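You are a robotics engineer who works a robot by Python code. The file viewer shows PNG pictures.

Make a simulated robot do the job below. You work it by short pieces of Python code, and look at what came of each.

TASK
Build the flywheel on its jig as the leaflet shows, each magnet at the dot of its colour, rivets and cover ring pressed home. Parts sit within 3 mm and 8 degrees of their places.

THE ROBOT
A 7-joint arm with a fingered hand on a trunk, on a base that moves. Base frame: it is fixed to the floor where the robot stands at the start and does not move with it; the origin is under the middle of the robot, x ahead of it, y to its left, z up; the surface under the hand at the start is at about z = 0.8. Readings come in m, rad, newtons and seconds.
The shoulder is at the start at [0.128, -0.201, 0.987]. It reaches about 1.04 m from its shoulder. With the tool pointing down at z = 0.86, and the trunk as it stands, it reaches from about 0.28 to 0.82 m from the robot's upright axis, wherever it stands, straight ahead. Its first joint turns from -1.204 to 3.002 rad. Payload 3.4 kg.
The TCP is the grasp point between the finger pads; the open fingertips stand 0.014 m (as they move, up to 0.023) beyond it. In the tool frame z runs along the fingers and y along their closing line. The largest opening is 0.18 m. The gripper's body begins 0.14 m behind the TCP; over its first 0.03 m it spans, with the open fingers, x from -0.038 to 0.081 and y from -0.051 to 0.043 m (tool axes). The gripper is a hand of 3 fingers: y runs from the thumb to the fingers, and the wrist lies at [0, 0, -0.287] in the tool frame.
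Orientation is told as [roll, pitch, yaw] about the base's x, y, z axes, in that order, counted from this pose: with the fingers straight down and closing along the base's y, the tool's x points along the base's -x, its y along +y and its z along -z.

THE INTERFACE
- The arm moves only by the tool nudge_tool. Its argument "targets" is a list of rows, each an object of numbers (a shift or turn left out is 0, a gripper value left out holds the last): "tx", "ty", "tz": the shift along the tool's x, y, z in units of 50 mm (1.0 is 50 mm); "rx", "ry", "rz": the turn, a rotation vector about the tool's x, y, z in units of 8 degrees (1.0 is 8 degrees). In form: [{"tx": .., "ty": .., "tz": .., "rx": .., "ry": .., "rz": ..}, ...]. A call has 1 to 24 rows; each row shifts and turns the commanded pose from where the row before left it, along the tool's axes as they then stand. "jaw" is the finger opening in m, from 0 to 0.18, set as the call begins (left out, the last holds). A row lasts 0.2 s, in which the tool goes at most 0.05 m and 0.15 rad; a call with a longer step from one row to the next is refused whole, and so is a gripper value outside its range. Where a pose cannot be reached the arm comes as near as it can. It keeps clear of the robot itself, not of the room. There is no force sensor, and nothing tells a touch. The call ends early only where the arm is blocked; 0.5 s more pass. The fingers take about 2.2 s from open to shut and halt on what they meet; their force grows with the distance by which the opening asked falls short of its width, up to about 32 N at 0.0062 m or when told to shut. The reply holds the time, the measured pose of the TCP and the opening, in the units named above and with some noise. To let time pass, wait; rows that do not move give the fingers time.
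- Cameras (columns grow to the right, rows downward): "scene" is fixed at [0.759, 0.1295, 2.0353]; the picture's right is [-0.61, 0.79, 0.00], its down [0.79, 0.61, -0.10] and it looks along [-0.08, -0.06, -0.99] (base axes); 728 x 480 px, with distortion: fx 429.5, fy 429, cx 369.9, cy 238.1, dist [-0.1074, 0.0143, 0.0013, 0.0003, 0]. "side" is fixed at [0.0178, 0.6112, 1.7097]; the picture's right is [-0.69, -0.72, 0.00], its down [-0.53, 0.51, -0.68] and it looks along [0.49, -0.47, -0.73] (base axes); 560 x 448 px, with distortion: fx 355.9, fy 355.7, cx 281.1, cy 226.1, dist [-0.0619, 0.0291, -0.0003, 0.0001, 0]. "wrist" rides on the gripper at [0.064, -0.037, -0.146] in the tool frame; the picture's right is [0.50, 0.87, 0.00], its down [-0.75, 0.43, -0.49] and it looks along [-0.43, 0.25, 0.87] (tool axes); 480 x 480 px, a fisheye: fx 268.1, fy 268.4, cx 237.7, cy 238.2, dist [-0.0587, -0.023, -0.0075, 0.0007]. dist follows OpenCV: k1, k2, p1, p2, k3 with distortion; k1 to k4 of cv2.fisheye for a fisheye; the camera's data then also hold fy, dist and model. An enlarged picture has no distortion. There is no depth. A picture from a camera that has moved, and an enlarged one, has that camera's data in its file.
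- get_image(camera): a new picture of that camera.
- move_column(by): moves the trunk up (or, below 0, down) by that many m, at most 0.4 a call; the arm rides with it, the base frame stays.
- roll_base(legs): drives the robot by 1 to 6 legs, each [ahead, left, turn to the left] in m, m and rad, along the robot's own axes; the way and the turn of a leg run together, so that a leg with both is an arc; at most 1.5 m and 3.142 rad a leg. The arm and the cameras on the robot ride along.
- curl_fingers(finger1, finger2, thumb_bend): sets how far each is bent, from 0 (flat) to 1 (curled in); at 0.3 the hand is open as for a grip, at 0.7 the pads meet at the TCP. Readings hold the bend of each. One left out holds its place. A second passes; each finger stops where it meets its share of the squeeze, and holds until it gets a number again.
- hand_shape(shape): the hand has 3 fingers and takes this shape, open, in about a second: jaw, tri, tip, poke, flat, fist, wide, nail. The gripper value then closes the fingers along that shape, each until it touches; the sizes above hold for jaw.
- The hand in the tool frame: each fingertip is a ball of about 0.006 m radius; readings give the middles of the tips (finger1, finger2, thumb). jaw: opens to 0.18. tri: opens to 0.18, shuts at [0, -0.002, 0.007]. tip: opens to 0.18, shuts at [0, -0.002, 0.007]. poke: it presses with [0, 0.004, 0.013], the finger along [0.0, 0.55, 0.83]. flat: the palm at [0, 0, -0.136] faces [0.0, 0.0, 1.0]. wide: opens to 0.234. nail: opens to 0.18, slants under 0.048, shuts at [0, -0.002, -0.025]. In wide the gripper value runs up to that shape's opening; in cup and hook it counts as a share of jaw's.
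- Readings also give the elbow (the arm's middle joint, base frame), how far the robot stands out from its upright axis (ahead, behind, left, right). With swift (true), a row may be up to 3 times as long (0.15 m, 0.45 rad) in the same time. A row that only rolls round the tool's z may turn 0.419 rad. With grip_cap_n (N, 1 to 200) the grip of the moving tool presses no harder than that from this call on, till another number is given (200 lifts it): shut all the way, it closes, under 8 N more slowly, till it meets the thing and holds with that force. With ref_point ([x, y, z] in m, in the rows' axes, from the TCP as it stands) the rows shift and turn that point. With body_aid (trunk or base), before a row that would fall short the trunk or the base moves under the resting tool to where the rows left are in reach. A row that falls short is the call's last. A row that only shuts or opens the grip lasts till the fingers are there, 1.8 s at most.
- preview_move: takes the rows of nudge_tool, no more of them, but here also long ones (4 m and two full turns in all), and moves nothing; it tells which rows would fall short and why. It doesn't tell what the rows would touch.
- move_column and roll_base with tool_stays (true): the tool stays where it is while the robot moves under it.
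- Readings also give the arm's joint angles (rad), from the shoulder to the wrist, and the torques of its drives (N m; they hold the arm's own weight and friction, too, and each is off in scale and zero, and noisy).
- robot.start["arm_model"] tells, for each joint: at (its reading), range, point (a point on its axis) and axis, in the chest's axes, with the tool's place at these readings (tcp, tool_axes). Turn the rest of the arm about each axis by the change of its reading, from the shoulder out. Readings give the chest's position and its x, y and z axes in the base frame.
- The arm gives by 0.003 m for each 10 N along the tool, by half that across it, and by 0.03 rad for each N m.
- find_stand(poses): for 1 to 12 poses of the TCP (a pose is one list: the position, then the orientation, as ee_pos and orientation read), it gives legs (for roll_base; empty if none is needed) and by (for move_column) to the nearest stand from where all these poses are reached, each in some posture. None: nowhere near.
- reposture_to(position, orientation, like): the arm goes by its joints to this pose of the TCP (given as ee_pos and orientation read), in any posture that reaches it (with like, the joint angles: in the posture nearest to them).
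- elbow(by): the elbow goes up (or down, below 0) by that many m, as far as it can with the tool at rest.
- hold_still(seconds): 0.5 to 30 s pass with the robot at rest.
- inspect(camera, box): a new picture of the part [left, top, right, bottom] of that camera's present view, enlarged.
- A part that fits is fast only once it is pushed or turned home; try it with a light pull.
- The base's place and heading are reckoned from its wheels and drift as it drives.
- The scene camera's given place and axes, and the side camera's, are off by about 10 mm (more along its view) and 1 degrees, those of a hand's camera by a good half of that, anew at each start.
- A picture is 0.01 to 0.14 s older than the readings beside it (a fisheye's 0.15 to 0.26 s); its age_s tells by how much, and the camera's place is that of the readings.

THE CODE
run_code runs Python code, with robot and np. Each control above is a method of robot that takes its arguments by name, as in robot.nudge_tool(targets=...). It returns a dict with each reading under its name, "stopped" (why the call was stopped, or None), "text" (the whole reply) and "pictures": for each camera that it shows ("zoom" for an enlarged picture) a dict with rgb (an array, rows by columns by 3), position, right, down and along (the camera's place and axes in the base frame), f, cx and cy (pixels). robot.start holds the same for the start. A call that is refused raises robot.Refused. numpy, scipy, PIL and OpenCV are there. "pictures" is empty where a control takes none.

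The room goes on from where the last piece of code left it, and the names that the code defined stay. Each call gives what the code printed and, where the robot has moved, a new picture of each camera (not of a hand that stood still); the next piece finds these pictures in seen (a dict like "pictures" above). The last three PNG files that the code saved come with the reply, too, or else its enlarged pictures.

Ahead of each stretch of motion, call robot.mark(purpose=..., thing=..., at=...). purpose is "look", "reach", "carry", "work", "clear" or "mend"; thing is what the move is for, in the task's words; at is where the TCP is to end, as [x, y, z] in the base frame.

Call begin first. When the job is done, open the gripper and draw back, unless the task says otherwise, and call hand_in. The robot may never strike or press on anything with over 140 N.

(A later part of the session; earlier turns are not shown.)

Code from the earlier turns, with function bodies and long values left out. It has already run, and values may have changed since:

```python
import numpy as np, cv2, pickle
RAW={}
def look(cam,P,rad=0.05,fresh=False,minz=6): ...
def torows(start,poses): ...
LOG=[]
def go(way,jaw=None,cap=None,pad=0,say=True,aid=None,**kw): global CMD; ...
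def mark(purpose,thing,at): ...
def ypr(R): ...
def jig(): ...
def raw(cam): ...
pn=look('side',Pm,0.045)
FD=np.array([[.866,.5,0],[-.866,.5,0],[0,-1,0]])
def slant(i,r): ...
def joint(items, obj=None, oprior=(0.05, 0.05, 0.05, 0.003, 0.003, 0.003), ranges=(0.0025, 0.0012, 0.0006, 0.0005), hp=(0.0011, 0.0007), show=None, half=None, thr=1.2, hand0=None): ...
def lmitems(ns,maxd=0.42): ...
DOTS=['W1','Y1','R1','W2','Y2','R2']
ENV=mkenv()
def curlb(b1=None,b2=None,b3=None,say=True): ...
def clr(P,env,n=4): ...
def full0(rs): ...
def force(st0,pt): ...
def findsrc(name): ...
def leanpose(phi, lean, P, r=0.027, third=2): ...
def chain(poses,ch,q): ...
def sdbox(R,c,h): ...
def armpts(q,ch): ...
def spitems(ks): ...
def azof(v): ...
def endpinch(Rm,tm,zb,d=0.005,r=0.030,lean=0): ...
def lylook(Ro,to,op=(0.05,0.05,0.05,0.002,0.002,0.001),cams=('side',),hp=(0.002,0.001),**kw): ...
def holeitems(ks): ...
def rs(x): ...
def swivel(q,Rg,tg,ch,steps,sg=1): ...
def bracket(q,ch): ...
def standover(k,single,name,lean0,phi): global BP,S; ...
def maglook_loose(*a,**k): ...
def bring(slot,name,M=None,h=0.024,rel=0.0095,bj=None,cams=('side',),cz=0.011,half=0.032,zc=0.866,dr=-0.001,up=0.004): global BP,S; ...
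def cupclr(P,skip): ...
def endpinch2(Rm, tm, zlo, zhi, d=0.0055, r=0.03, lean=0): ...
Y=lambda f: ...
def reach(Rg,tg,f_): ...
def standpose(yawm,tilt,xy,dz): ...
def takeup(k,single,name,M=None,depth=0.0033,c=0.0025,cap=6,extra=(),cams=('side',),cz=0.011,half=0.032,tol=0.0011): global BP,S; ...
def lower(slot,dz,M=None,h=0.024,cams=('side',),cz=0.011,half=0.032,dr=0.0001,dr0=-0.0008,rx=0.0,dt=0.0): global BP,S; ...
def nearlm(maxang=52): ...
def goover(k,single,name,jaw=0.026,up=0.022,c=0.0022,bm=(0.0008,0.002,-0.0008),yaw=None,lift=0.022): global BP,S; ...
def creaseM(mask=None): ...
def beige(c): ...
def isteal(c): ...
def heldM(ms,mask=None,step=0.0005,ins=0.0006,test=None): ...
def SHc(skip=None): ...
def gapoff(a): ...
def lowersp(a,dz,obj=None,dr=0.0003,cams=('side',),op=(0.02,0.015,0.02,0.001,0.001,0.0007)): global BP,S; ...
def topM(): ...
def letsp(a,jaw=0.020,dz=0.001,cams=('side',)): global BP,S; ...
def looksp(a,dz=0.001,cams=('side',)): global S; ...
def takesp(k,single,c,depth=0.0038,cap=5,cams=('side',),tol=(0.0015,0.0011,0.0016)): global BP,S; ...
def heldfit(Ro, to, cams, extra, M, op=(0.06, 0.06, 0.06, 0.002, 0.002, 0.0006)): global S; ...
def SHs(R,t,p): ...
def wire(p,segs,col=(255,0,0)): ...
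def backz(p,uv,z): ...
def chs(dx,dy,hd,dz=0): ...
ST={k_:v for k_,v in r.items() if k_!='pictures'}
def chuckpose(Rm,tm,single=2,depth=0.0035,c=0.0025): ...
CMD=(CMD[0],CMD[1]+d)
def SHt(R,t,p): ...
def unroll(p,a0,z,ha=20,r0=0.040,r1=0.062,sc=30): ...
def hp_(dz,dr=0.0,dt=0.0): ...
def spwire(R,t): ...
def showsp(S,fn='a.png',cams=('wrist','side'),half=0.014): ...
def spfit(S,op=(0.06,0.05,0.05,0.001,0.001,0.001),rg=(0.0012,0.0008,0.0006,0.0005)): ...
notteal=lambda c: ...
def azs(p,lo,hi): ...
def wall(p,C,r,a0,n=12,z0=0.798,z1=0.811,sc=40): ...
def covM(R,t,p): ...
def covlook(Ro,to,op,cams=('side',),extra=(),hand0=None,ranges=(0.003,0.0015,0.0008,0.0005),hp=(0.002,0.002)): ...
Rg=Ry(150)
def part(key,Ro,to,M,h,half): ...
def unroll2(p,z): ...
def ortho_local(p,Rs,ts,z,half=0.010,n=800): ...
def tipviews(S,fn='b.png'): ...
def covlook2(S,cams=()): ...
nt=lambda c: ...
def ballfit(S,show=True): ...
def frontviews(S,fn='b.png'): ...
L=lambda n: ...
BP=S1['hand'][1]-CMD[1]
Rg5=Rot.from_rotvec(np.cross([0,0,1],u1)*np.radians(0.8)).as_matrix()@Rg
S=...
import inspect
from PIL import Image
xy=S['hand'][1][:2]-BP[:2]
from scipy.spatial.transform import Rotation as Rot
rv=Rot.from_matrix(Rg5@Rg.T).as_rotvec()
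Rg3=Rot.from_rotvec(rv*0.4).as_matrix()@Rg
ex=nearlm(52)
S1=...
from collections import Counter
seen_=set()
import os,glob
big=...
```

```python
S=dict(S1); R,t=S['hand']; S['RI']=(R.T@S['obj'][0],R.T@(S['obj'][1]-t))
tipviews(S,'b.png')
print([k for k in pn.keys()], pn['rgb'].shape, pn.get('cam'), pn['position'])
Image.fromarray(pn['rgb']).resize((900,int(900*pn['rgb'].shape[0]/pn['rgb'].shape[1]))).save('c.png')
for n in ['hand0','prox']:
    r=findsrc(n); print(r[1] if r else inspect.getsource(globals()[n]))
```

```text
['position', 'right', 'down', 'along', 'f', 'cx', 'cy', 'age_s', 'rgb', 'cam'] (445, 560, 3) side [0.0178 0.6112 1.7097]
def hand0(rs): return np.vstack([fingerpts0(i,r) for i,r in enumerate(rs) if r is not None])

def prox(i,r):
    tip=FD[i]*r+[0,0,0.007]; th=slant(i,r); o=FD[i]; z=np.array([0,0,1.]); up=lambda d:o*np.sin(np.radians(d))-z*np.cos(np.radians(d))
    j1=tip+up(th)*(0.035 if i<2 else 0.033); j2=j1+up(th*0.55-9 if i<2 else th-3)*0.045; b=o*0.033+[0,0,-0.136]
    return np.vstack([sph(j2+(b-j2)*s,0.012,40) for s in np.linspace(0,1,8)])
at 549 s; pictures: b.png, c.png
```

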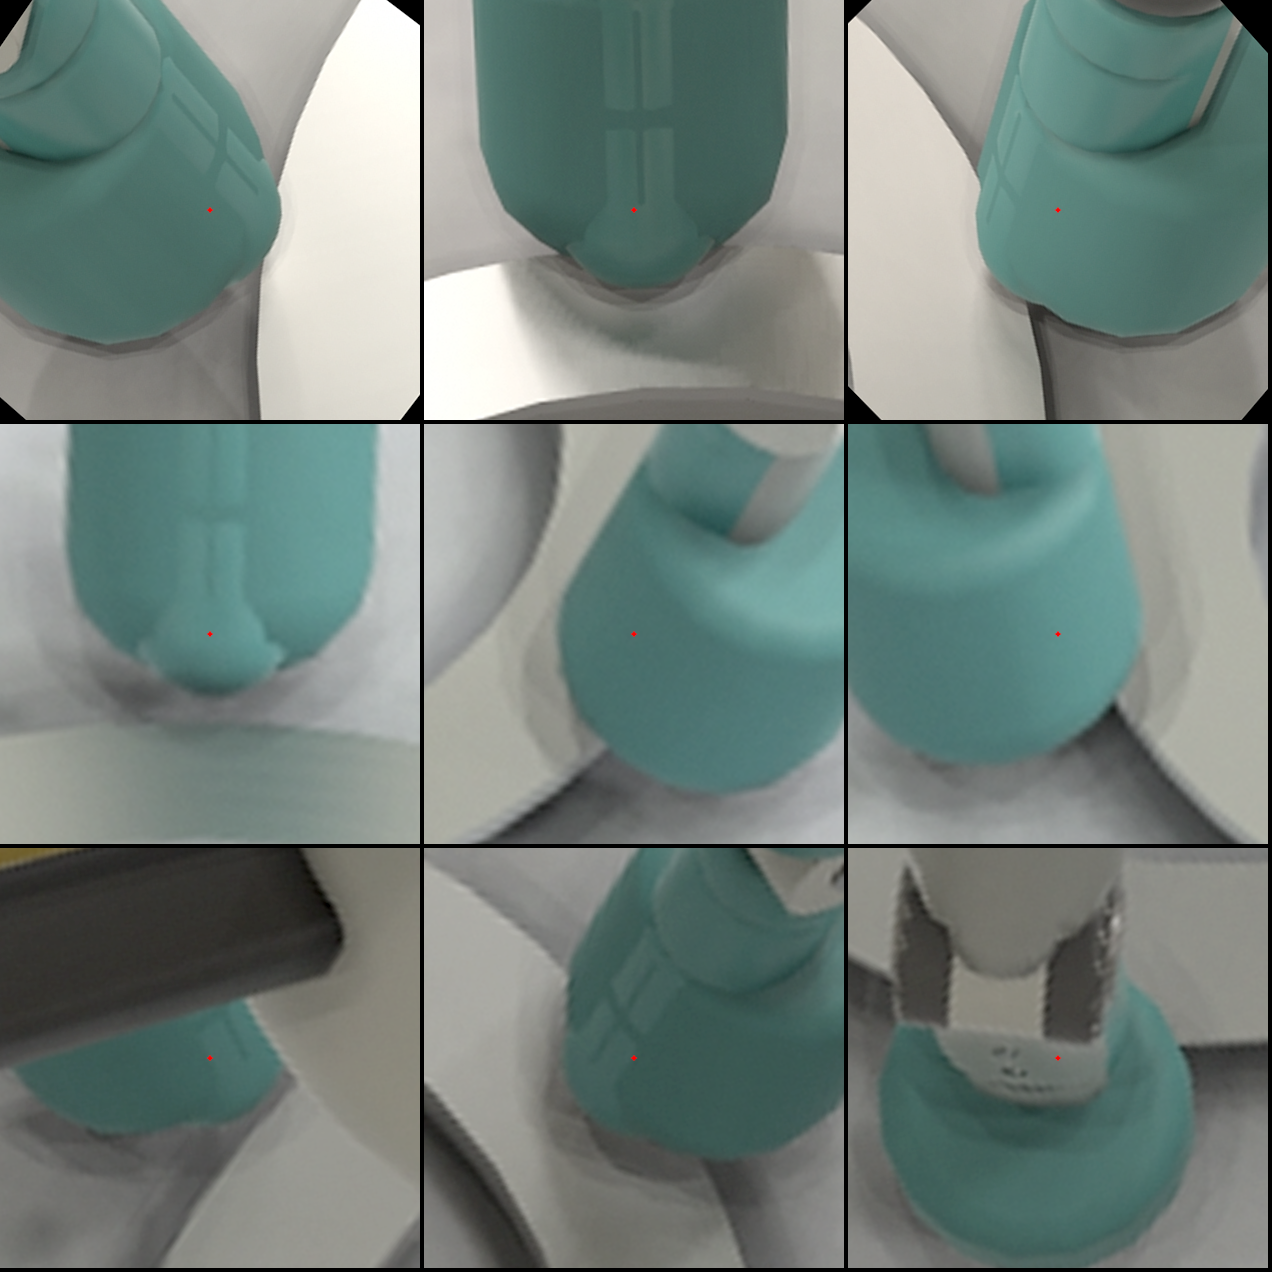

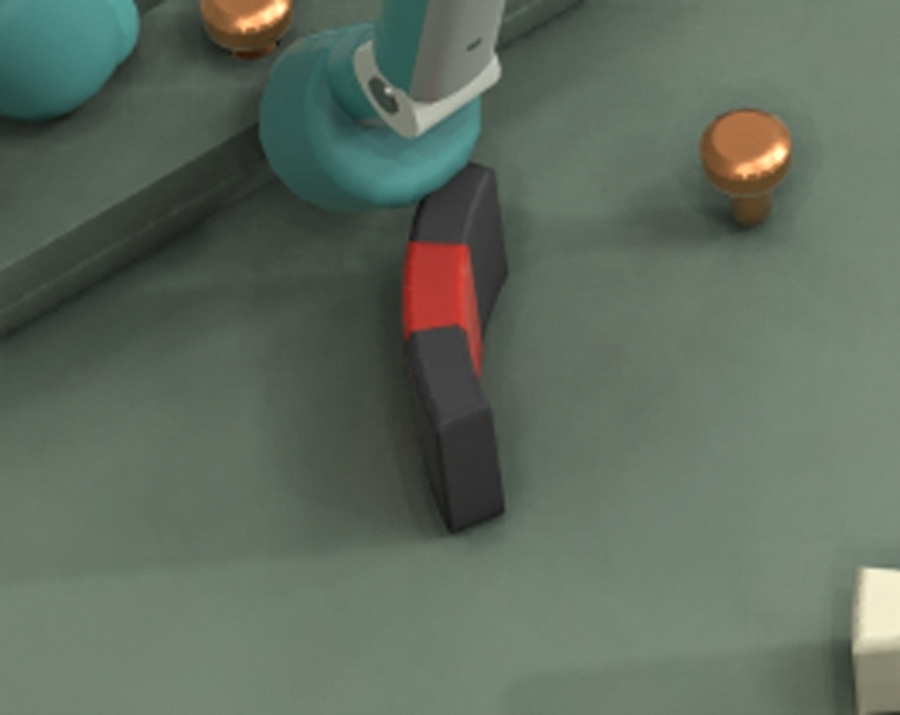

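```python
for i,(st,cm) in enumerate(LOG):
    tp=np.array(st['fingertips'])*1000; r=np.hypot(tp[:,0],tp[:,1])
    if st['shape']=='jaw' and (i<22 or st['clock']>505):
        print(i,st['clock'],'w%.1f'%(st['gripper_width']*1000),np.round(r,1),'%.1f'%r.mean(),np.round(tp[:,2],1),'z%.4f c%.4f'%(st['ee_pos'][2],cm[1][2]))
```

```text
0 2.9 w180.2 [96.7 96.  95.8] 96.2 [6.9 7.1 7.3] z1.0613 c1.0617
1 5.4 w180.2 [96.7 96.  95.8] 96.2 [6.9 7.1 7.3] z1.0627 c1.0617
2 7.3 w180.2 [96.7 96.  95.8] 96.2 [6.9 7.1 7.3] z1.0612 c1.0617
3 10.6 w149.7 [80.8 80.7 81.3] 80.9 [8.  6.6 7.1] z0.9028 c0.9000
4 12.1 w134.6 [74.2 74.  73.7] 74.0 [7.2 7.7 8. ] z0.8272 c0.8242
5 13.4 w108.1 [62.7 61.9 58.4] 61.0 [7.5 6.7 7.6] z0.8262 c0.8242
6 16.9 w107.8 [62.7 61.7 58.4] 60.9 [7.5 6.5 7.6] z0.9010 c0.8976
7 18.0 w107.8 [62.7 61.7 58.4] 60.9 [7.5 6.5 7.6] z0.8665 c0.8641
8 18.9 w107.8 [62.1 61.7 58.4] 60.7 [6.9 6.5 7.6] z0.8509 c0.8476
9 20.1 w137.8 [74.8 73.6 74.8] 74.4 [8.1 7.6 8.5] z0.8505 c0.8476
10 21.3 w137.8 [73.5 73.6 74.1] 73.8 [7.5 7.6 8.1] z0.8947 c0.8926
11 24.7 w54.4 [33.  34.7 34. ] 33.9 [7.2 7.2 9. ] z0.8829 c0.8820
12 26.1 w45.9 [29.2 29.6 29.5] 29.4 [7.7 6.6 6.9] z0.8215 c0.8204
13 27.8 w25.4 [17.4 17.6 16.1] 17.1 [6.5 6.4 6. ] z0.8210 c0.8204
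14 33.8 w25.3 [17.4 17.6 16.1] 17.1 [6.5 6.4 6. ] z0.8948 c0.8919
15 34.9 w25.4 [17.4 17.2 16.1] 16.9 [6.5 5.8 6. ] z0.8756 c0.8737
16 36.4 w25.4 [17.4 18.4 16.1] 17.3 [6.5 4.8 6. ] z0.8480 c0.8442
17 38.0 w40.1 [27.1 26.1 26.8] 26.7 [6.3 7.  8.2] z0.8471 c0.8442
18 39.4 w39.2 [26.2 26.1 26.8] 26.4 [8.3 7.  8.2] z0.8871 c0.8842
19 42.0 w23.3 [18.6 18.2 18.3] 18.4 [7.4 7.6 5.9] z0.8631 c0.8598
20 43.0 w23.8 [18.1 18.2 18.3] 18.2 [6.4 7.6 5.9] z0.8338 c0.8284
21 43.3 w24.2 [18.1 18.2 18.3] 18.2 [6.4 7.6 5.9] z0.8334 c0.8254
287 507.5 w19.2 [14.8 14.5 15.7] 15.0 [6.8 6.9 7.8] z0.8199 c0.8209
288 508.9 w8.8 [ 8.6  6.8 10.1] 8.5 [6.7 6.  7.4] z0.8194 c0.8209
289 513.9 w8.0 [ 8.4  7.4 10.1] 8.6 [7.  6.9 7.4] z0.8770 c0.8761
290 515.2 w8.8 [ 7.3  7.7 10.1] 8.4 [5.8 7.1 6. ] z0.8683 c0.8675
291 518.0 w9.8 [ 8.2  8.5 10.1] 8.9 [6.2 7.1 6. ] z0.8734 c0.8723
292 519.4 w9.8 [ 8.2  8.5 10.1] 8.9 [6.2 7.1 6. ] z0.8716 c0.8718
293 521.3 w9.8 [ 8.2  8.5 10.1] 8.9 [6.2 7.1 6. ] z0.8680 c0.8675
294 522.8 w19.3 [16.2 16.2 15.6] 16.0 [7.5 6.6 7.6] z0.8681 c0.8675
295 525.2 w127.0 [68.6 69.  68.5] 68.7 [6.5 7.9 7.4] z0.8378 c0.8380
296 526.3 w127.0 [68.6 69.  68.5] 68.7 [6.5 7.9 7.4] z0.8142 c0.8142
297 526.8 w125.9 [68.6 69.4 68.5] 68.8 [6.5 7.4 7.4] z0.8142 c0.8131
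298 528.1 w110.5 [62.8 62.5 61.8] 62.4 [6.9 8.1 6.6] z0.8141 c0.8131
299 530.8 w106.5 [59.7 60.3 59.3] 59.8 [6.6 6.4 6.8] z0.8726 c0.8709
300 533.7 w124.8 [69.1 69.7 69.3] 69.4 [7.1 8.  6.2] z0.8130 c0.8088
301 534.2 w125.7 [69.1 69.7 69.3] 69.4 [7.1 8.  6.2] z0.8132 c0.8068
302 535.7 w107.3 [61.4 63.6 58.6] 61.2 [7.1 5.2 6.9] z0.8129 c0.8068
303 537.5 w106.0 [58.8 58.3 59.3] 58.8 [7.8 8.2 8.3] z0.8212 c0.8205
304 539.4 w126.0 [68.9 68.9 69.8] 69.2 [7.2 7.5 8.5] z0.8146 c0.8088
305 540.2 w125.2 [68.2 68.9 69.4] 68.8 [6.9 7.5 7.4] z0.8137 c0.8078
306 541.6 w111.4 [62.6 64.3 64.4] 63.7 [5.9 6.1 7.2] z0.8130 c0.8078
307 542.7 w112.3 [62.6 64.3 64.4] 63.7 [5.9 6.1 7.2] z0.8129 c0.8063
308 544.0 w113.5 [63.8 63.2 63.1] 63.4 [6.7 8.1 6.9] z0.8198 c0.8195
309 545.2 w119.2 [65.9 67.5 66.8] 66.7 [7.2 7.6 7.1] z0.8131 c0.8075
310 547.1 w111.1 [61.5 63.7 63.3] 62.8 [7.  6.9 7.5] z0.8131 c0.8075
311 549.0 w110.5 [60.5 61.4 61.8] 61.2 [6.9 7.4 6.2] z0.8208 c0.8195
at 549 s; pictures: none, as the robot has not moved
```

```python
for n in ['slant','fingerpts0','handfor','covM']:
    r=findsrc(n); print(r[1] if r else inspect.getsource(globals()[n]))
print(FD)
for r in (0.018,0.04,0.062,0.075,0.085,0.096): print(r,[round(float(slant(i,r)),1) for i in range(3)])
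D=np.array([[st['bend'][i],np.hypot(*st['fingertips'][i][:2])*1000,i] for st,cm in LOG for i in range(3) if st['shape'] in('jaw','fingers') and st['fingertips'][i][2]>0.004])
for i in range(3):
    d=D[D[:,2]==i]; print(i,[(b,round(d[np.abs(d[:,0]-b)<0.004,1].mean(),1)) for b in np.unique(d[:,0])])
import re
txt=''.join(open(f).read() for f in sorted(glob.glob('lib*.py')))
print([l for l in txt.split('\n') if 'curlb(' in l][:12])
```

```text
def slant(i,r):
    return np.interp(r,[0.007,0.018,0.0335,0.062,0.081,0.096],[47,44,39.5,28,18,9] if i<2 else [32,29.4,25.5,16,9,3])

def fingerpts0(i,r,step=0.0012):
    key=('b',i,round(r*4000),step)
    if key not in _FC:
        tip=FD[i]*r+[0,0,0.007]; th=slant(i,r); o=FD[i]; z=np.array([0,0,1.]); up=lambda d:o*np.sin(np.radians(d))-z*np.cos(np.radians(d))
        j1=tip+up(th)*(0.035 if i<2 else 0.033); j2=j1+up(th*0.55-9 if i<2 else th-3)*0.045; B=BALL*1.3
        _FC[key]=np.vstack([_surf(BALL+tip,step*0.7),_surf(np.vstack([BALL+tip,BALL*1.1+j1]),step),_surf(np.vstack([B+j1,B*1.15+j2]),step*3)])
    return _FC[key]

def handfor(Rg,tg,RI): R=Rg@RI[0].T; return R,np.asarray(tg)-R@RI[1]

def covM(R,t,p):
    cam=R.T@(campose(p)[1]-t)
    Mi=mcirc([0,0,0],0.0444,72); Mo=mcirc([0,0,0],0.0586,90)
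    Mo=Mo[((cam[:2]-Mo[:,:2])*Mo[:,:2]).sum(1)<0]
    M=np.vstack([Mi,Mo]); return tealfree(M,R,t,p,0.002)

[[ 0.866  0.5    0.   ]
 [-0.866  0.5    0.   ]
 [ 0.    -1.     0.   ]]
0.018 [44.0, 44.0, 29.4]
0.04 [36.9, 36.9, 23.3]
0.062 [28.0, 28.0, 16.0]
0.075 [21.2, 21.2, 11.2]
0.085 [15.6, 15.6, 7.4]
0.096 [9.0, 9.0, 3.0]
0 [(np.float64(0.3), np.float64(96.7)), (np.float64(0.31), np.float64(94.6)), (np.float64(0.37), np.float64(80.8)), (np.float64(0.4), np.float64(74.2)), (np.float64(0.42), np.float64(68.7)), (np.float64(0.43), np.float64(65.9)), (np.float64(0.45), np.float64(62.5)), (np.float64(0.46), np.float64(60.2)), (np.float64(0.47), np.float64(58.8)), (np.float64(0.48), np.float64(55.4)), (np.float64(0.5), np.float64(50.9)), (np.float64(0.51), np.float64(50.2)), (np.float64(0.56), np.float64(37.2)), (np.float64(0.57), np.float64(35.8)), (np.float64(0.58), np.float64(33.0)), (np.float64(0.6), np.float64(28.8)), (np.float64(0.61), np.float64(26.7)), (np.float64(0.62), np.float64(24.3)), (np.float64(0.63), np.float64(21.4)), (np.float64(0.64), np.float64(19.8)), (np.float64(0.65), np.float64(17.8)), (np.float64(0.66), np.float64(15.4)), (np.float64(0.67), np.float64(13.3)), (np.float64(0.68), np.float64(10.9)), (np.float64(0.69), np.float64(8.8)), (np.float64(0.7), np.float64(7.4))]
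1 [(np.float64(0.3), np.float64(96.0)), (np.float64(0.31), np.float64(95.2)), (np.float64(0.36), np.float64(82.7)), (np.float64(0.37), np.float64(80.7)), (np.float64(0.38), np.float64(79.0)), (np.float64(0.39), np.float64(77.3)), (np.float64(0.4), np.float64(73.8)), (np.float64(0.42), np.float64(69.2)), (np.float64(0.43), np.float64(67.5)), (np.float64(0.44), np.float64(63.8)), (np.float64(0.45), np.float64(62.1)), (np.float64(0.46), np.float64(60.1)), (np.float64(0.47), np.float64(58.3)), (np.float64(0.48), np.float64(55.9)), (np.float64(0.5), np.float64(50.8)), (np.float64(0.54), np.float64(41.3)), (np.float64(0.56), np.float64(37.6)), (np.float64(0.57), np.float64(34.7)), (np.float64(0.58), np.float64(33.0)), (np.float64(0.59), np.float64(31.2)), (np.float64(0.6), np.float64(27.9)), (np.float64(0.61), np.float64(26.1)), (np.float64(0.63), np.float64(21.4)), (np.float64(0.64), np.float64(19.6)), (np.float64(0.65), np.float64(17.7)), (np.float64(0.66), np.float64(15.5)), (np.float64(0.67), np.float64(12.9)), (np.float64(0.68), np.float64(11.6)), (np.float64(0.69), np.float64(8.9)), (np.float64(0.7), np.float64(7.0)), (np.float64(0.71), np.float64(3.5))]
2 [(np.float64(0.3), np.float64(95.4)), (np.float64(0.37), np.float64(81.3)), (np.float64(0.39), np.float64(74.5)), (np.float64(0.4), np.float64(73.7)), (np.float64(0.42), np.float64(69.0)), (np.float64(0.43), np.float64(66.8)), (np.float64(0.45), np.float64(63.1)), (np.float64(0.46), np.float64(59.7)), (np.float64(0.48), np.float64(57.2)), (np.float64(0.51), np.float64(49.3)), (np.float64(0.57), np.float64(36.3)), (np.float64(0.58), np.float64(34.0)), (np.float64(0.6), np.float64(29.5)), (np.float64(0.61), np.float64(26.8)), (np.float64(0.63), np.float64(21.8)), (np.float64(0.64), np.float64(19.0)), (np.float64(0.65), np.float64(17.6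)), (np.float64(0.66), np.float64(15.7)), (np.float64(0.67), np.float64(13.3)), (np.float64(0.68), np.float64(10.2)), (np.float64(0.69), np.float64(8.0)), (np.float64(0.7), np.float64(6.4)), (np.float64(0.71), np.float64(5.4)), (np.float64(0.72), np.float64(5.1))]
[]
at 549 s; pictures: none, as the robot has not moved
```

```python
C0=np.array([0.5948,-0.2409,0.8071])
eT=-Rg[:,1]; print(eT)
axT=np.cross([0,0,1.],eT)   # turning about this by +a lowers the thumb side
def leanT(a): return Rot.from_rotvec(axT*np.radians(a)).as_matrix()
print(leanT(10)@eT)
RP=leanT(11.5)@Rg
rT=0.0158; tipT=np.array([0,-rT,0.007])
def tcp_for(ball,R): return np.array(ball)-R@tipT
ballflat=C0+eT*0.0555+[0,0,0.0065]
Ptouch=tcp_for(ballflat,RP); print('touch',Ptouch)
print(ENV.keys())
for nm,R_,t_ in (('touch',RP,Ptouch),('press',RP,Ptouch-[0,0,0.004])):
    P=full0([0.082,0.082,rT])@R_.T+t_; print(nm,clr(P,ENV,6))
CT=np.array([0.5002,-0.0232,0.8553])
RQ=leanT(-11.6)@Rg
Pq=tcp_for(CT+eT*0.0531+[0,0,0.0065+0.007],RQ); print('place',Pq)
way=[(CMD[1]+[0,0,0.012],CMD[0],1),(Ptouch-BP+[0,0,0.015],RP,1),(Ptouch-BP,RP,1),(Ptouch-BP+[0,0,0.05],RP,1),(Pq+[0,0,0.03],RQ,1),(Pq,RQ,1)]
rows=torows(CMD,[(w[1],w[0]) for w in way])
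print(robot.preview_move(targets=rows)['text'])
```

```text
[ 0.5    0.866 -0.   ]
[ 0.4924  0.8529 -0.1736]
touch [ 0.6155 -0.205   0.8236]
dict_keys(['table', 'mat', 'rack', 'plate', 'floor', 'wall', 'flange', 'boss', 'spindle', 'pin0', 'pin1', 'h0', 'h1', 'leaf', 'h2', 'h3', 'cup'])
touch [(7.3, 'table'), (62.8, 'plate'), (92.7, 'leaf'), (108.7, 'cup'), (110.9, 'wall'), (116.6, 'floor')]
press [(3.3, 'table'), (61.5, 'plate'), (90.8, 'leaf'), (107.4, 'cup'), (110.2, 'wall'), (115.6, 'floor')]
place [0.5183 0.0082 0.8725]
every row is in reach
fingertips at the last pose, as now bent (base frame): [[0.551, -0.043, 0.86], [0.458, 0.009, 0.86], [0.55, 0.061, 0.878]]
at 549 s; pictures: scene, wrist, side
```

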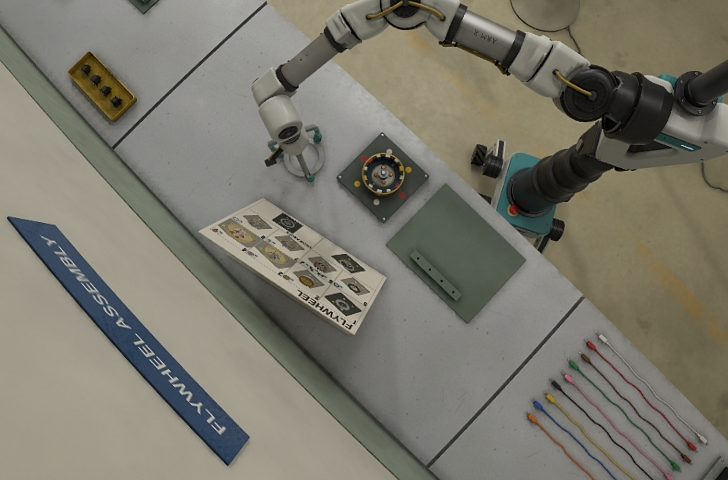

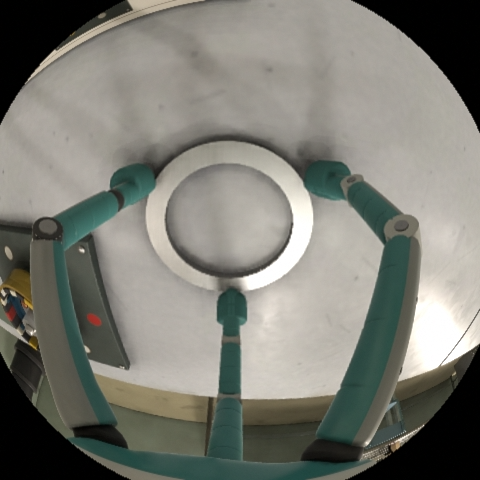

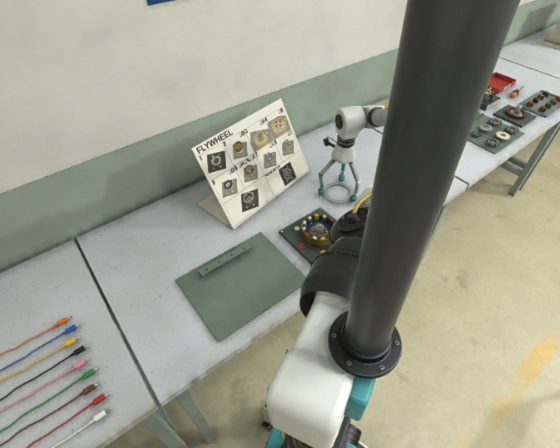

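```python
mark('mend','cover ring',list(np.round(Ptouch,4)))
go([(CMD[1]+[0,0,0.012],CMD[0],0.4),(Ptouch-BP+[0,0,0.018],RP,0.5)],rnd=0.008,cap=12)
curlb(0.3625,0.3625,0.658)
go([(Ptouch-BP+[0,0,0.003],RP,0.25)],pad=3)
ST0=dict(ST)
raw('wrist')
S=covlook(np.eye(3),C0,(0.01,0.01,1e-5,0.002,0.002,0.0005),cams=('side',),extra=nearlm(52),hand0=CMD[1]+BP)
R,t=S['hand']; tp=np.array(ST['fingertips'])@R.T+t-S['obj'][1]
print('s',np.round(tp@eT*1000,1),'lat',np.round(tp@axT*1000,1),'z',np.round(tp[:,2]*1000,1))
```

```text
t=550.7 pos [ 0.6167 -0.205   0.8444] yaw 150.04 | err mm [-0.4 -1.1  1.6] mrad [-0.9 -3.   1. ] w 0.111 stop None
   q [1.03, 1.751, -1.382, 1.278, -1.553, 1.307, -1.131] tips [[52.6, 31.4, 6.8], [-53.8, 31.1, 6.9], [-0.5, -61.8, 6.2]] bend [0.45, 0.45, 0.45]
t=552.1 pos [ 0.6163 -0.2054  0.8435] yaw 150.01 | err mm [-0.8 -1.5  0.7] mrad [-3.6  4.4  0. ] w 0.0828 stop None
   q [1.03, 1.749, -1.381, 1.274, -1.555, 1.311, -1.133] tips [[71.6, 40.5, 7.5], [-72.0, 41.5, 6.7], [-0.4, -25.0, 8.5]] bend [0.36, 0.36, 0.63]
t=553.2 pos [ 0.6159 -0.2043  0.8278] yaw 150.01 | err mm [-1.2 -0.4 -0. ] mrad [-3.6  4.4  0. ] w 0.078 stop None
   q [1.014, 1.733, -1.401, 1.262, -1.546, 1.278, -1.129] tips [[71.6, 40.5, 7.5], [-72.0, 41.5, 6.7], [0.0, -18.1, 7.0]] bend [0.36, 0.36, 0.65]
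[(131, 0.04), (102, 0.09), (30, 0.03), (16, 0.03)] [-2.2 -0.1 -2.8 -1.4  0.2  0.1] sd [2.1  2.3  0.01 0.12 0.12 0.11]
cover [ 0.5938 -0.2408  0.8071] yaw 0.00 tilt(x,y) 0.08 0.08 | hand [ 0.6152 -0.205   0.8275] yaw 149.83 tilt(x,y) 5.89 10.13 bias [-0.0019 -0.0011 -0.0004] in tool [-0.0005  0.0367  0.0284]
['r 72.1 h 21.3', 'r 71.5 h 22.2', 'r 58.0 h 9.9']
s [ 0.3 -0.1 58. ] lat [-72.1  71.5  -0.7] z [21.3 22.2  9.8]
at 553 s; pictures: scene, wrist, side, a.png
```

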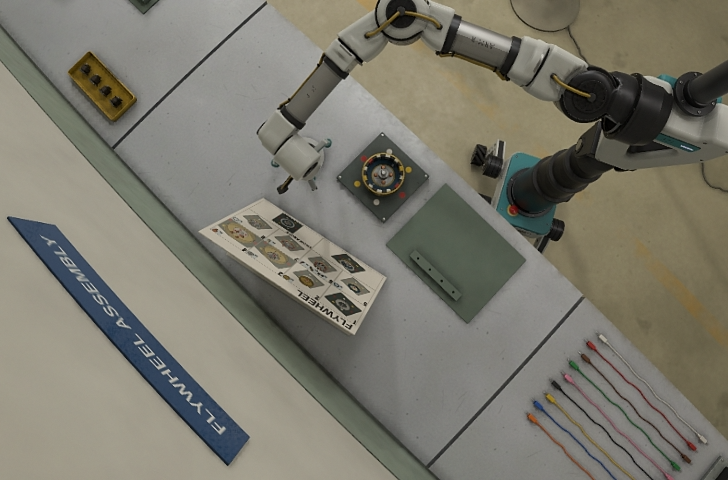

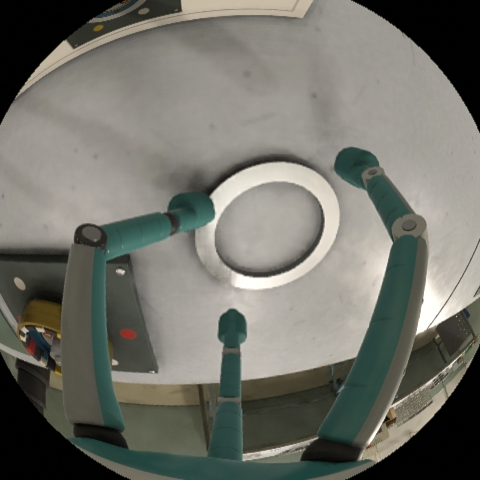

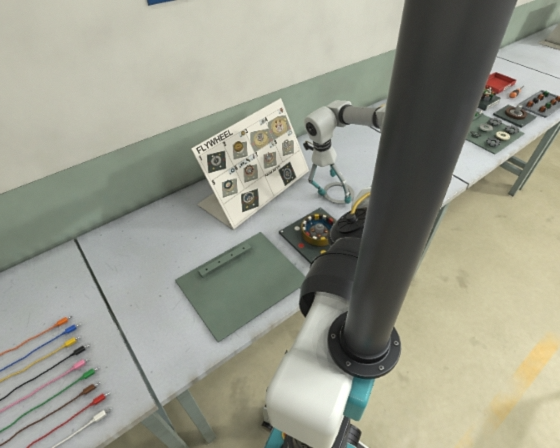

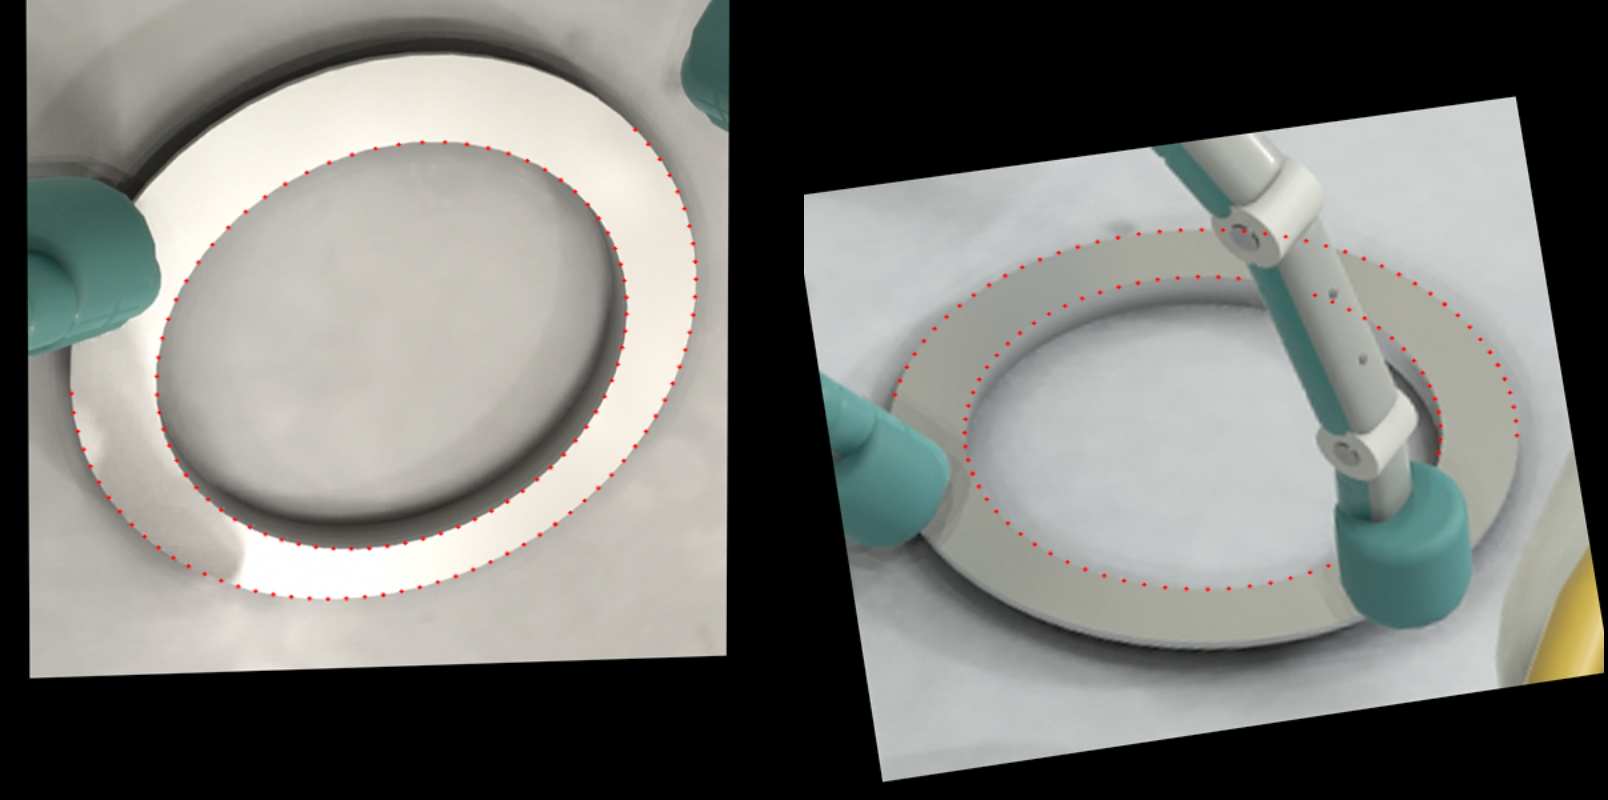

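```python
p1=CMD[1]-eT*0.0026+axT*0.0003+[0,0,-0.0026]
p2=p1+[0,0,-0.0066]+eT*0.001
go([(p1,RP,0.1),(p2,RP,0.06)],pad=3,rnd=0.001)
print(force(ST0,tipT))
def tiltpose(th,slide=0.0,c=None):
    c=S0c if c is None else c
    piv=c+eT*0.0464+[0,0,-0.0068]; L=leanT(th); return L,piv+L@(c-piv)+eT*slide
S0c=S['obj'][1].copy()
raw('wrist'); ex=nearlm(52); best=[]
for th in (0,6,12,18,23):
    Ro,to=tiltpose(th); p=look('wrist',to,0.07)
    S1=joint([(p,covM,'obj',0.0002)]+ex,(Ro,to),oprior=(0.08,0.08,0.002,0.003,0.003,0.004),hp=(0.002,0.0015),hand0=CMD[1]+BP,ranges=(0.004,0.002,0.001,0.0005))
    print(th,S1['fit'][0],S1['obj'][1],ypr(S1['obj'][0])); best.append((S1['fit'][0][0]*np.exp(-S1['fit'][0][1]/0.08),S1))
S1=max(best,key=lambda x:x[0])[1]
S=covlook(*S1['obj'],(0.03,0.03,0.002,0.001,0.001,0.002),cams=('side',),extra=ex,hand0=S1['hand'][1],ranges=(0.001,0.0005))
def tipsring(S):
    R,t=S['hand']; Ro,to=S['obj']; tp=(np.array(ST['fingertips'])@R.T+t-to)@Ro
    print('in ring frame: s',np.round(tp@eT*1000,1),'lat',np.round(tp@axT*1000,1),'z',np.round(tp[:,2]*1000,1),'tilt',round(np.degrees(np.arcsin(Ro[:,2]@eT)),1),'roll',round(np.degrees(np.arcsin(Ro[:,2]@axT)),1))
tipsring(S)
```

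```text
t=555.3 pos [ 0.617  -0.2058  0.8189] yaw 150.00 | err mm [ 0.9 -0.6  0.3] mrad [-2.8  1.6  0. ] w 0.078 stop None
   q [1.004, 1.724, -1.417, 1.248, -1.532, 1.251, -1.138] tips [[71.6, 40.5, 7.5], [-72.0, 41.5, 6.7], [0.0, -18.1, 7.0]] bend [0.36, 0.36, 0.64]
(array([ 2.1898, -0.0422,  1.4794]), array([-0.7,  0.3, -1.9,  0.7, -0.5,  0.3,  0.1]))
0 (99, 0.34) [ 0.5922 -0.2378  0.8078] yaw -0.00 tilt(x,y) -1.51 4.85
6 (104, 0.25) [ 0.5936 -0.2371  0.8137] yaw -0.20 tilt(x,y) 2.15 11.19
12 (97, 0.25) [ 0.5951 -0.2363  0.8194] yaw -0.14 tilt(x,y) 6.56 13.90
18 (130, 0.04) [ 0.5956 -0.2356  0.822 ] yaw -0.30 tilt(x,y) 8.32 18.00
23 (130, 0.04) [ 0.5957 -0.2356  0.8221] yaw -0.40 tilt(x,y) 8.30 18.03
[(123, 0.07), (101, 0.19), (30, 0.03), (17, 0.04)] [-1.6 -0.7 -1.9 -1.7 -0.7 -0.3] sd [3.09 3.24 2.   0.13 0.13 0.12]
cover [ 0.5958 -0.236   0.8224] yaw -0.26 tilt(x,y) 8.62 18.09 | hand [ 0.6153 -0.2064  0.8187] yaw 149.91 tilt(x,y) 5.72 10.07 bias [-0.0007 -0.0013  0.0001] in tool [-0.0021  0.0354  0.0036]
['r 73.7 h -6.6', 'r 70.2 h -2.2', 'r 53.4 h 4.7']
in ring frame: s [-3.9 -6.1 53.4] lat [-73.6  70.   -1.8] z [-6.6 -2.2  4.7] tilt 20.4 roll 1.6
at 555 s; pictures: scene, wrist, side, a.png
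```

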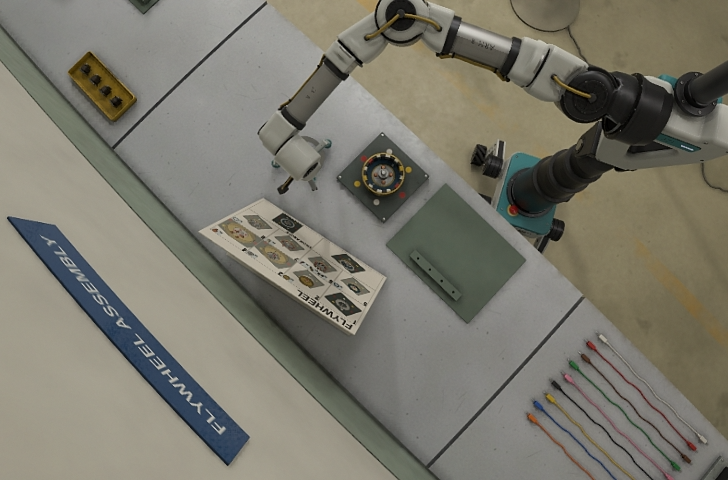

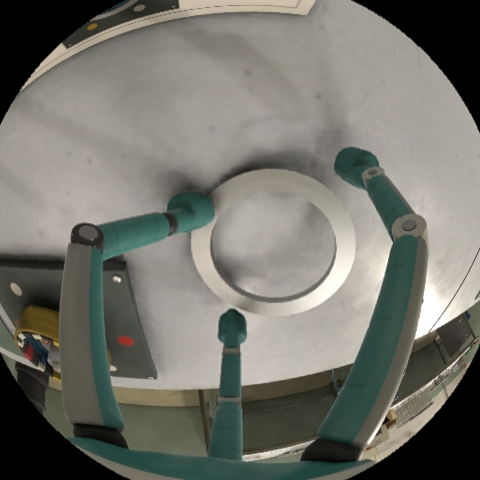

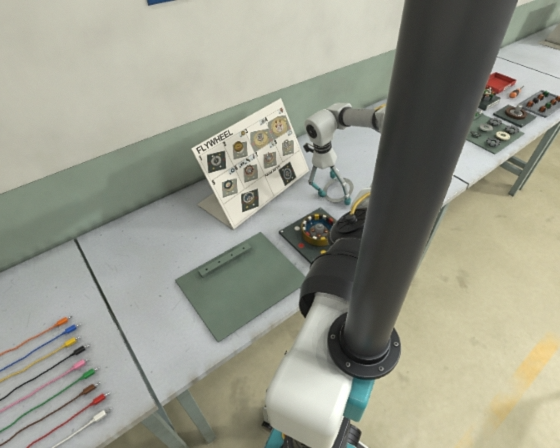

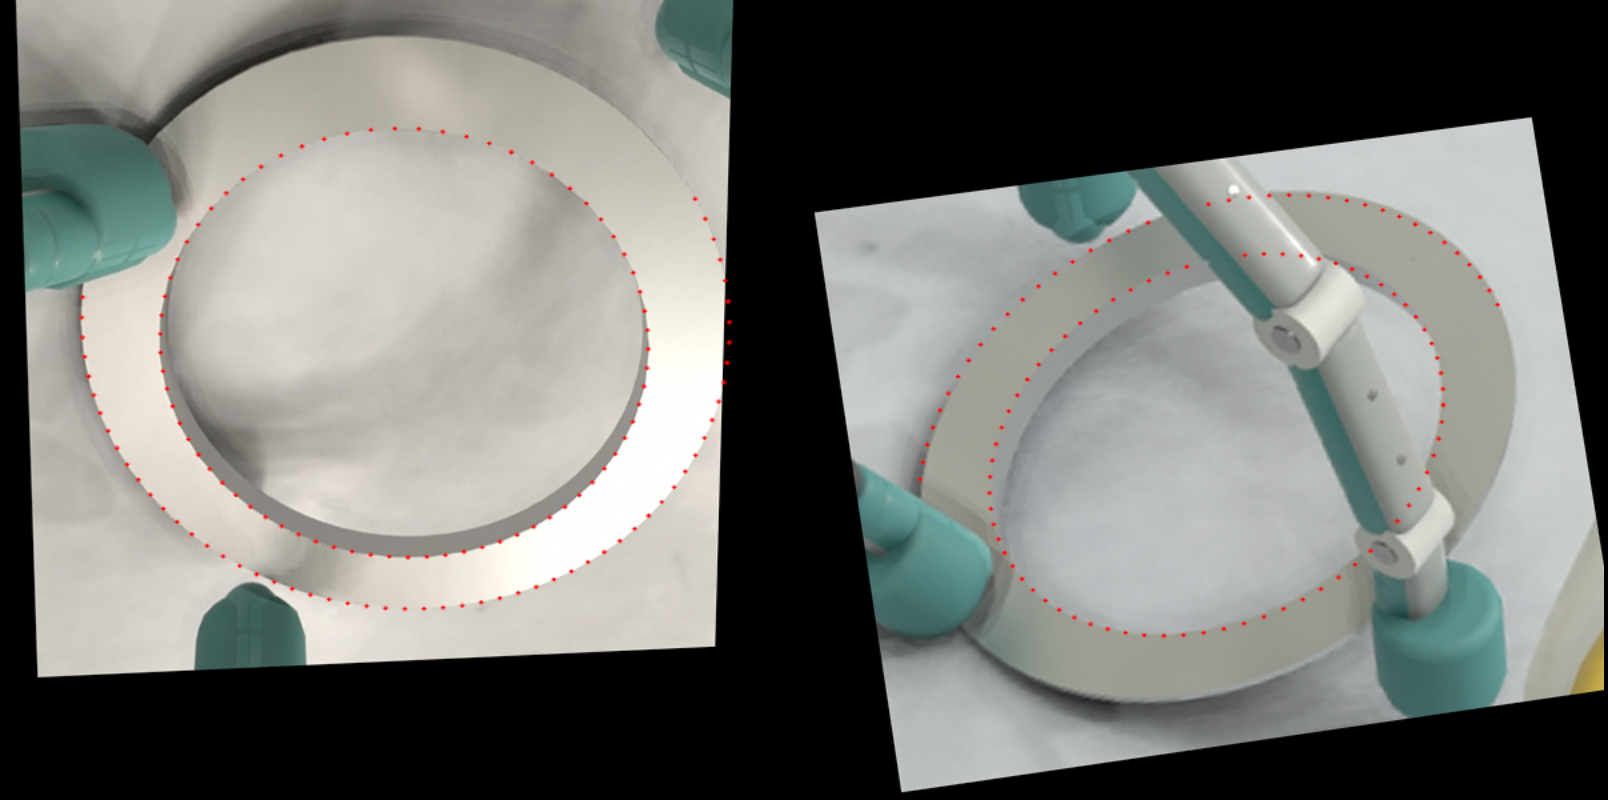

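```python
RP2=Rot.from_rotvec(-eT*np.radians(2.3)).as_matrix()@RP
tipT=np.array([0,-0.0175,0.007])
ball=CMD[1]+CMD[0]@tipT
go([(ball-RP2@tipT,RP2,0.15)],pad=1)
curlb(None,None,0.674)
def covfit(S,cams=('side',),ex=None,dzs=(0,)):
    raw('wrist'); ex=(nearlm(52) if CMD[1][1]<-0.1 else lmitems(DOTS)) if ex is None else ex
    S0=joint(ex,None,hp=(0.002,0.0015),hand0=CMD[1]+BP); R,t=S0['hand']; best=[]
    Ro,to=R@S['RI'][0],t+R@S['RI'][1]; p=look('wrist',to,0.074)
    for d in dzs:
      for a in (-4,0,4):
        S1=joint([(p,covM,'obj',0.0002)]+ex,(leanT(a)@Ro,to+[0,0,d+a*0.0008]),oprior=(0.08,0.08,0.002,0.003,0.003,0.004),hp=(0.002,0.0015),hand0=t,ranges=(0.004,0.002,0.001,0.0005)); best.append((S1['fit'][0][0]*np.exp(-S1['fit'][0][1]/0.08),S1))
    S1=max(best,key=lambda x:x[0])[1]
    S2=covlook(*S1['obj'],(0.03,0.03,0.002,0.001,0.001,0.002),cams=cams,extra=ex,hand0=S1['hand'][1],ranges=(0.001,0.0005)); tipsring(S2); return S2
S=covfit(S); print(force(ST0,tipT))
```

```text
t=556.6 pos [ 0.617  -0.2051  0.8209] yaw 149.79 | err mm [ 1.3 -0.1  2.3] mrad [2.7 3.2 0. ] w 0.078 stop None
   q [1.0, 1.749, -1.422, 1.297, -1.548, 1.208, -1.098] tips [[71.6, 40.5, 7.5], [-72.0, 41.5, 6.7], [-0.5, -16.1, 8.3]] bend [0.36, 0.36, 0.66]
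t=558.1 pos [ 0.6161 -0.2044  0.818 ] yaw 149.91 | err mm [ 0.4  0.6 -0.6] mrad [1.  4.2 2. ] w 0.0745 stop None
   q [0.998, 1.749, -1.424, 1.297, -1.55, 1.208, -1.098] tips [[71.6, 40.5, 7.5], [-72.0, 41.5, 6.7], [0.7, -12.3, 6.5]] bend [0.36, 0.36, 0.67]
[(93, 0.19), (56, 0.2), (30, 0.01)] [-0.1 -0.   0.3 -0.6 -0.5 -0.5] sd [3.93 3.94 2.   0.16 0.19 0.17]
cover [ 0.5979 -0.2332  0.825 ] yaw -0.50 tilt(x,y) 8.32 22.91 | hand [ 0.6152 -0.2057  0.8177] yaw 149.89 tilt(x,y) 3.94 10.93 bias [-0.0005 -0.0008 -0.0009] in tool [-0.0011  0.0332 -0.0007]
['r 72.4 h -12.6', 'r 71.5 h -6.2', 'r 46.0 h 3.4']
in ring frame: s [-4.4 -7.2 46. ] lat [-72.3  71.2  -1.4] z [-12.6  -6.2   3.4] tilt 24.8 roll 4.3
(array([ 1.5182, -0.3223, -3.192 ]), array([ 0.2,  1.4,  0.4,  0.3, -0.2,  0.2,  0. ]))
at 558 s; pictures: scene, wrist, side, a.png
```

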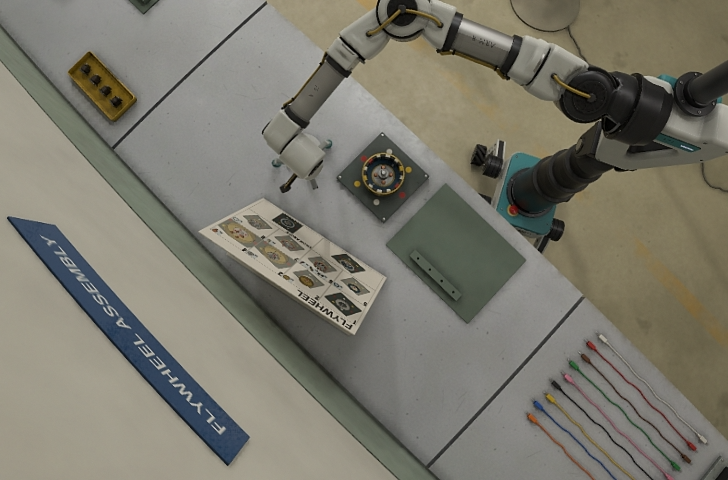

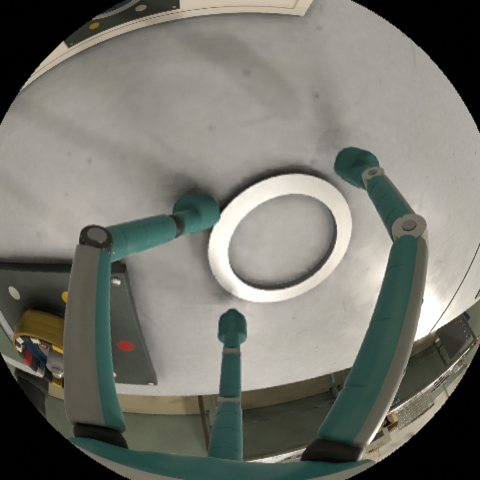

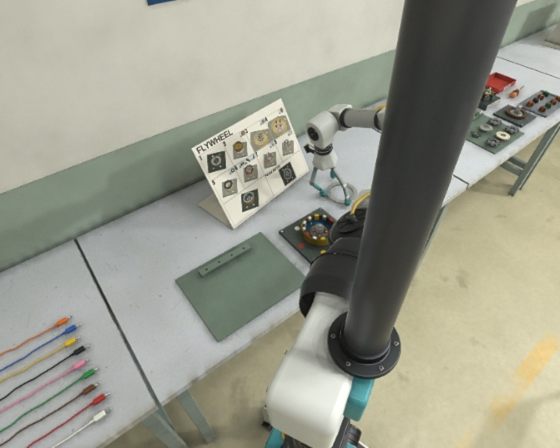

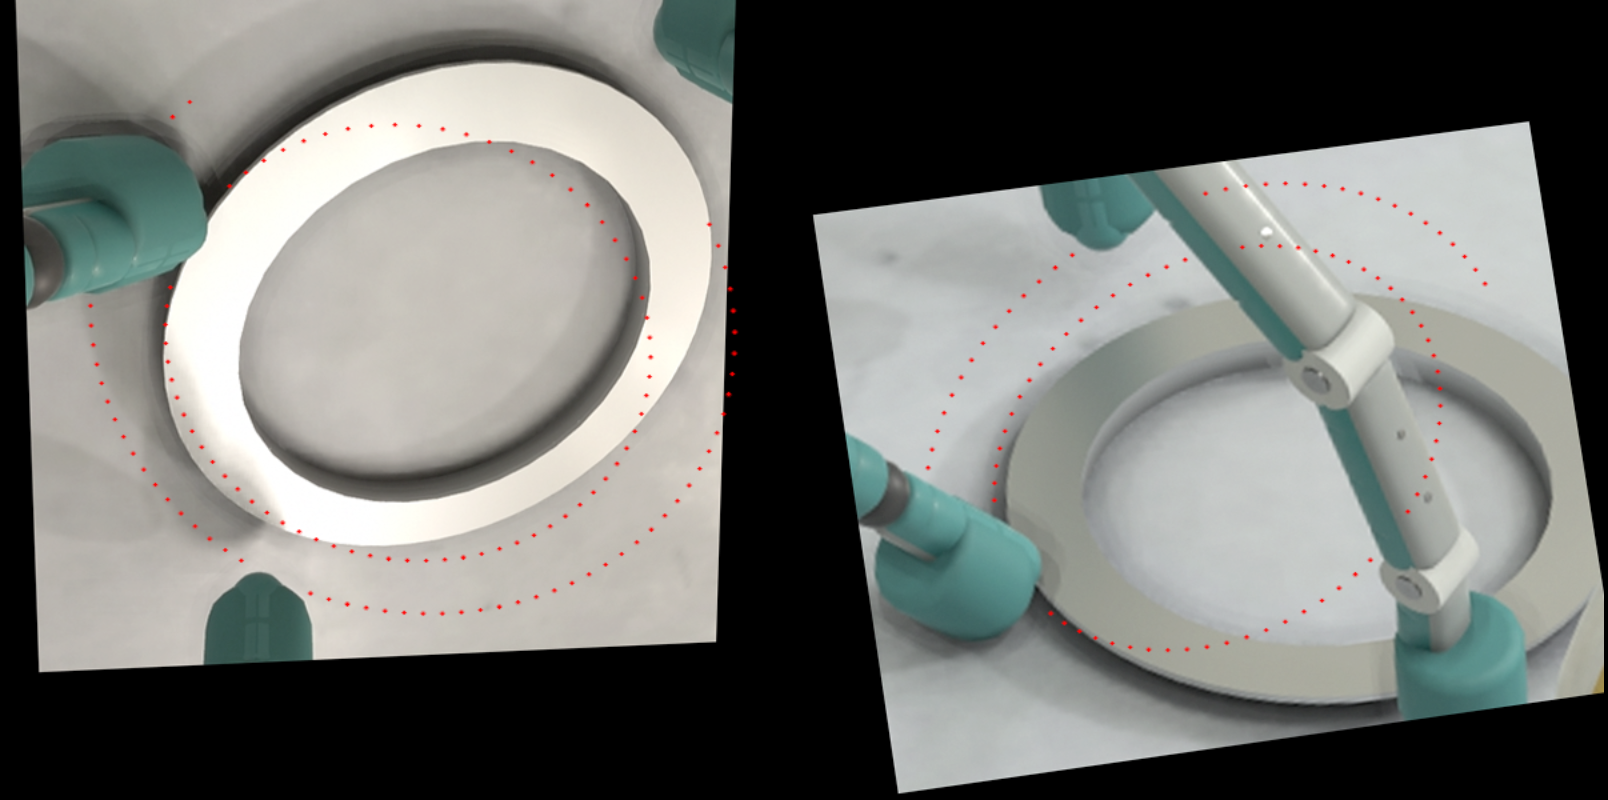

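```python
def flatfit(c0,cams=('side',)):
    raw('wrist'); ex=nearlm(52); best=[]; p=look('wrist',c0,0.074)
    for ds in (-0.005,0,0.005):
      for dl in (-0.004,0,0.004):
        S1=joint([(p,covM,'obj',0.0002)]+ex,(np.eye(3),c0+eT*ds+axT*dl),oprior=(0.003,0.003,1e-5,0.004,0.004,0.0004),hp=(0.002,0.0015),hand0=CMD[1]+BP,ranges=(0.004,0.002,0.001,0.0005)); best.append((S1['fit'][0][0]*np.exp(-S1['fit'][0][1]/0.08),S1))
    S1=max(best,key=lambda x:x[0])[1]
    S2=covlook(*S1['obj'],(0.01,0.01,1e-5,0.001,0.001,0.001),cams=cams,extra=ex,hand0=S1['hand'][1],ranges=(0.001,0.0005)); tipsring(S2); return S2
S=flatfit(S0c-eT*0.013)
tipviews(S,'b.png')
```

```text
[(130, 0.05), (103, 0.19), (30, 0.02)] [-1.8 -0.2 -4.4 -1.5 -1.  -0.5] sd [2.17 2.47 0.01 0.15 0.17 0.16]
cover [ 0.5875 -0.2506  0.8072] yaw -0.00 tilt(x,y) 0.11 0.02 | hand [ 0.6143 -0.2062  0.8176] yaw 149.61 tilt(x,y) 3.99 11.01 bias [-0.0014 -0.0012 -0.001 ] in tool [-0.0012  0.0487  0.0206]
['r 73.1 h 14.0', 'r 71.9 h 9.4', 'r 62.7 h 1.7']
in ring frame: s [10.5 10.1 62.6] lat [-72.4  71.2  -2. ] z [14.   9.4  1.7] tilt 0.1 roll -0.1
at 558 s; pictures: a.png, b.png
```

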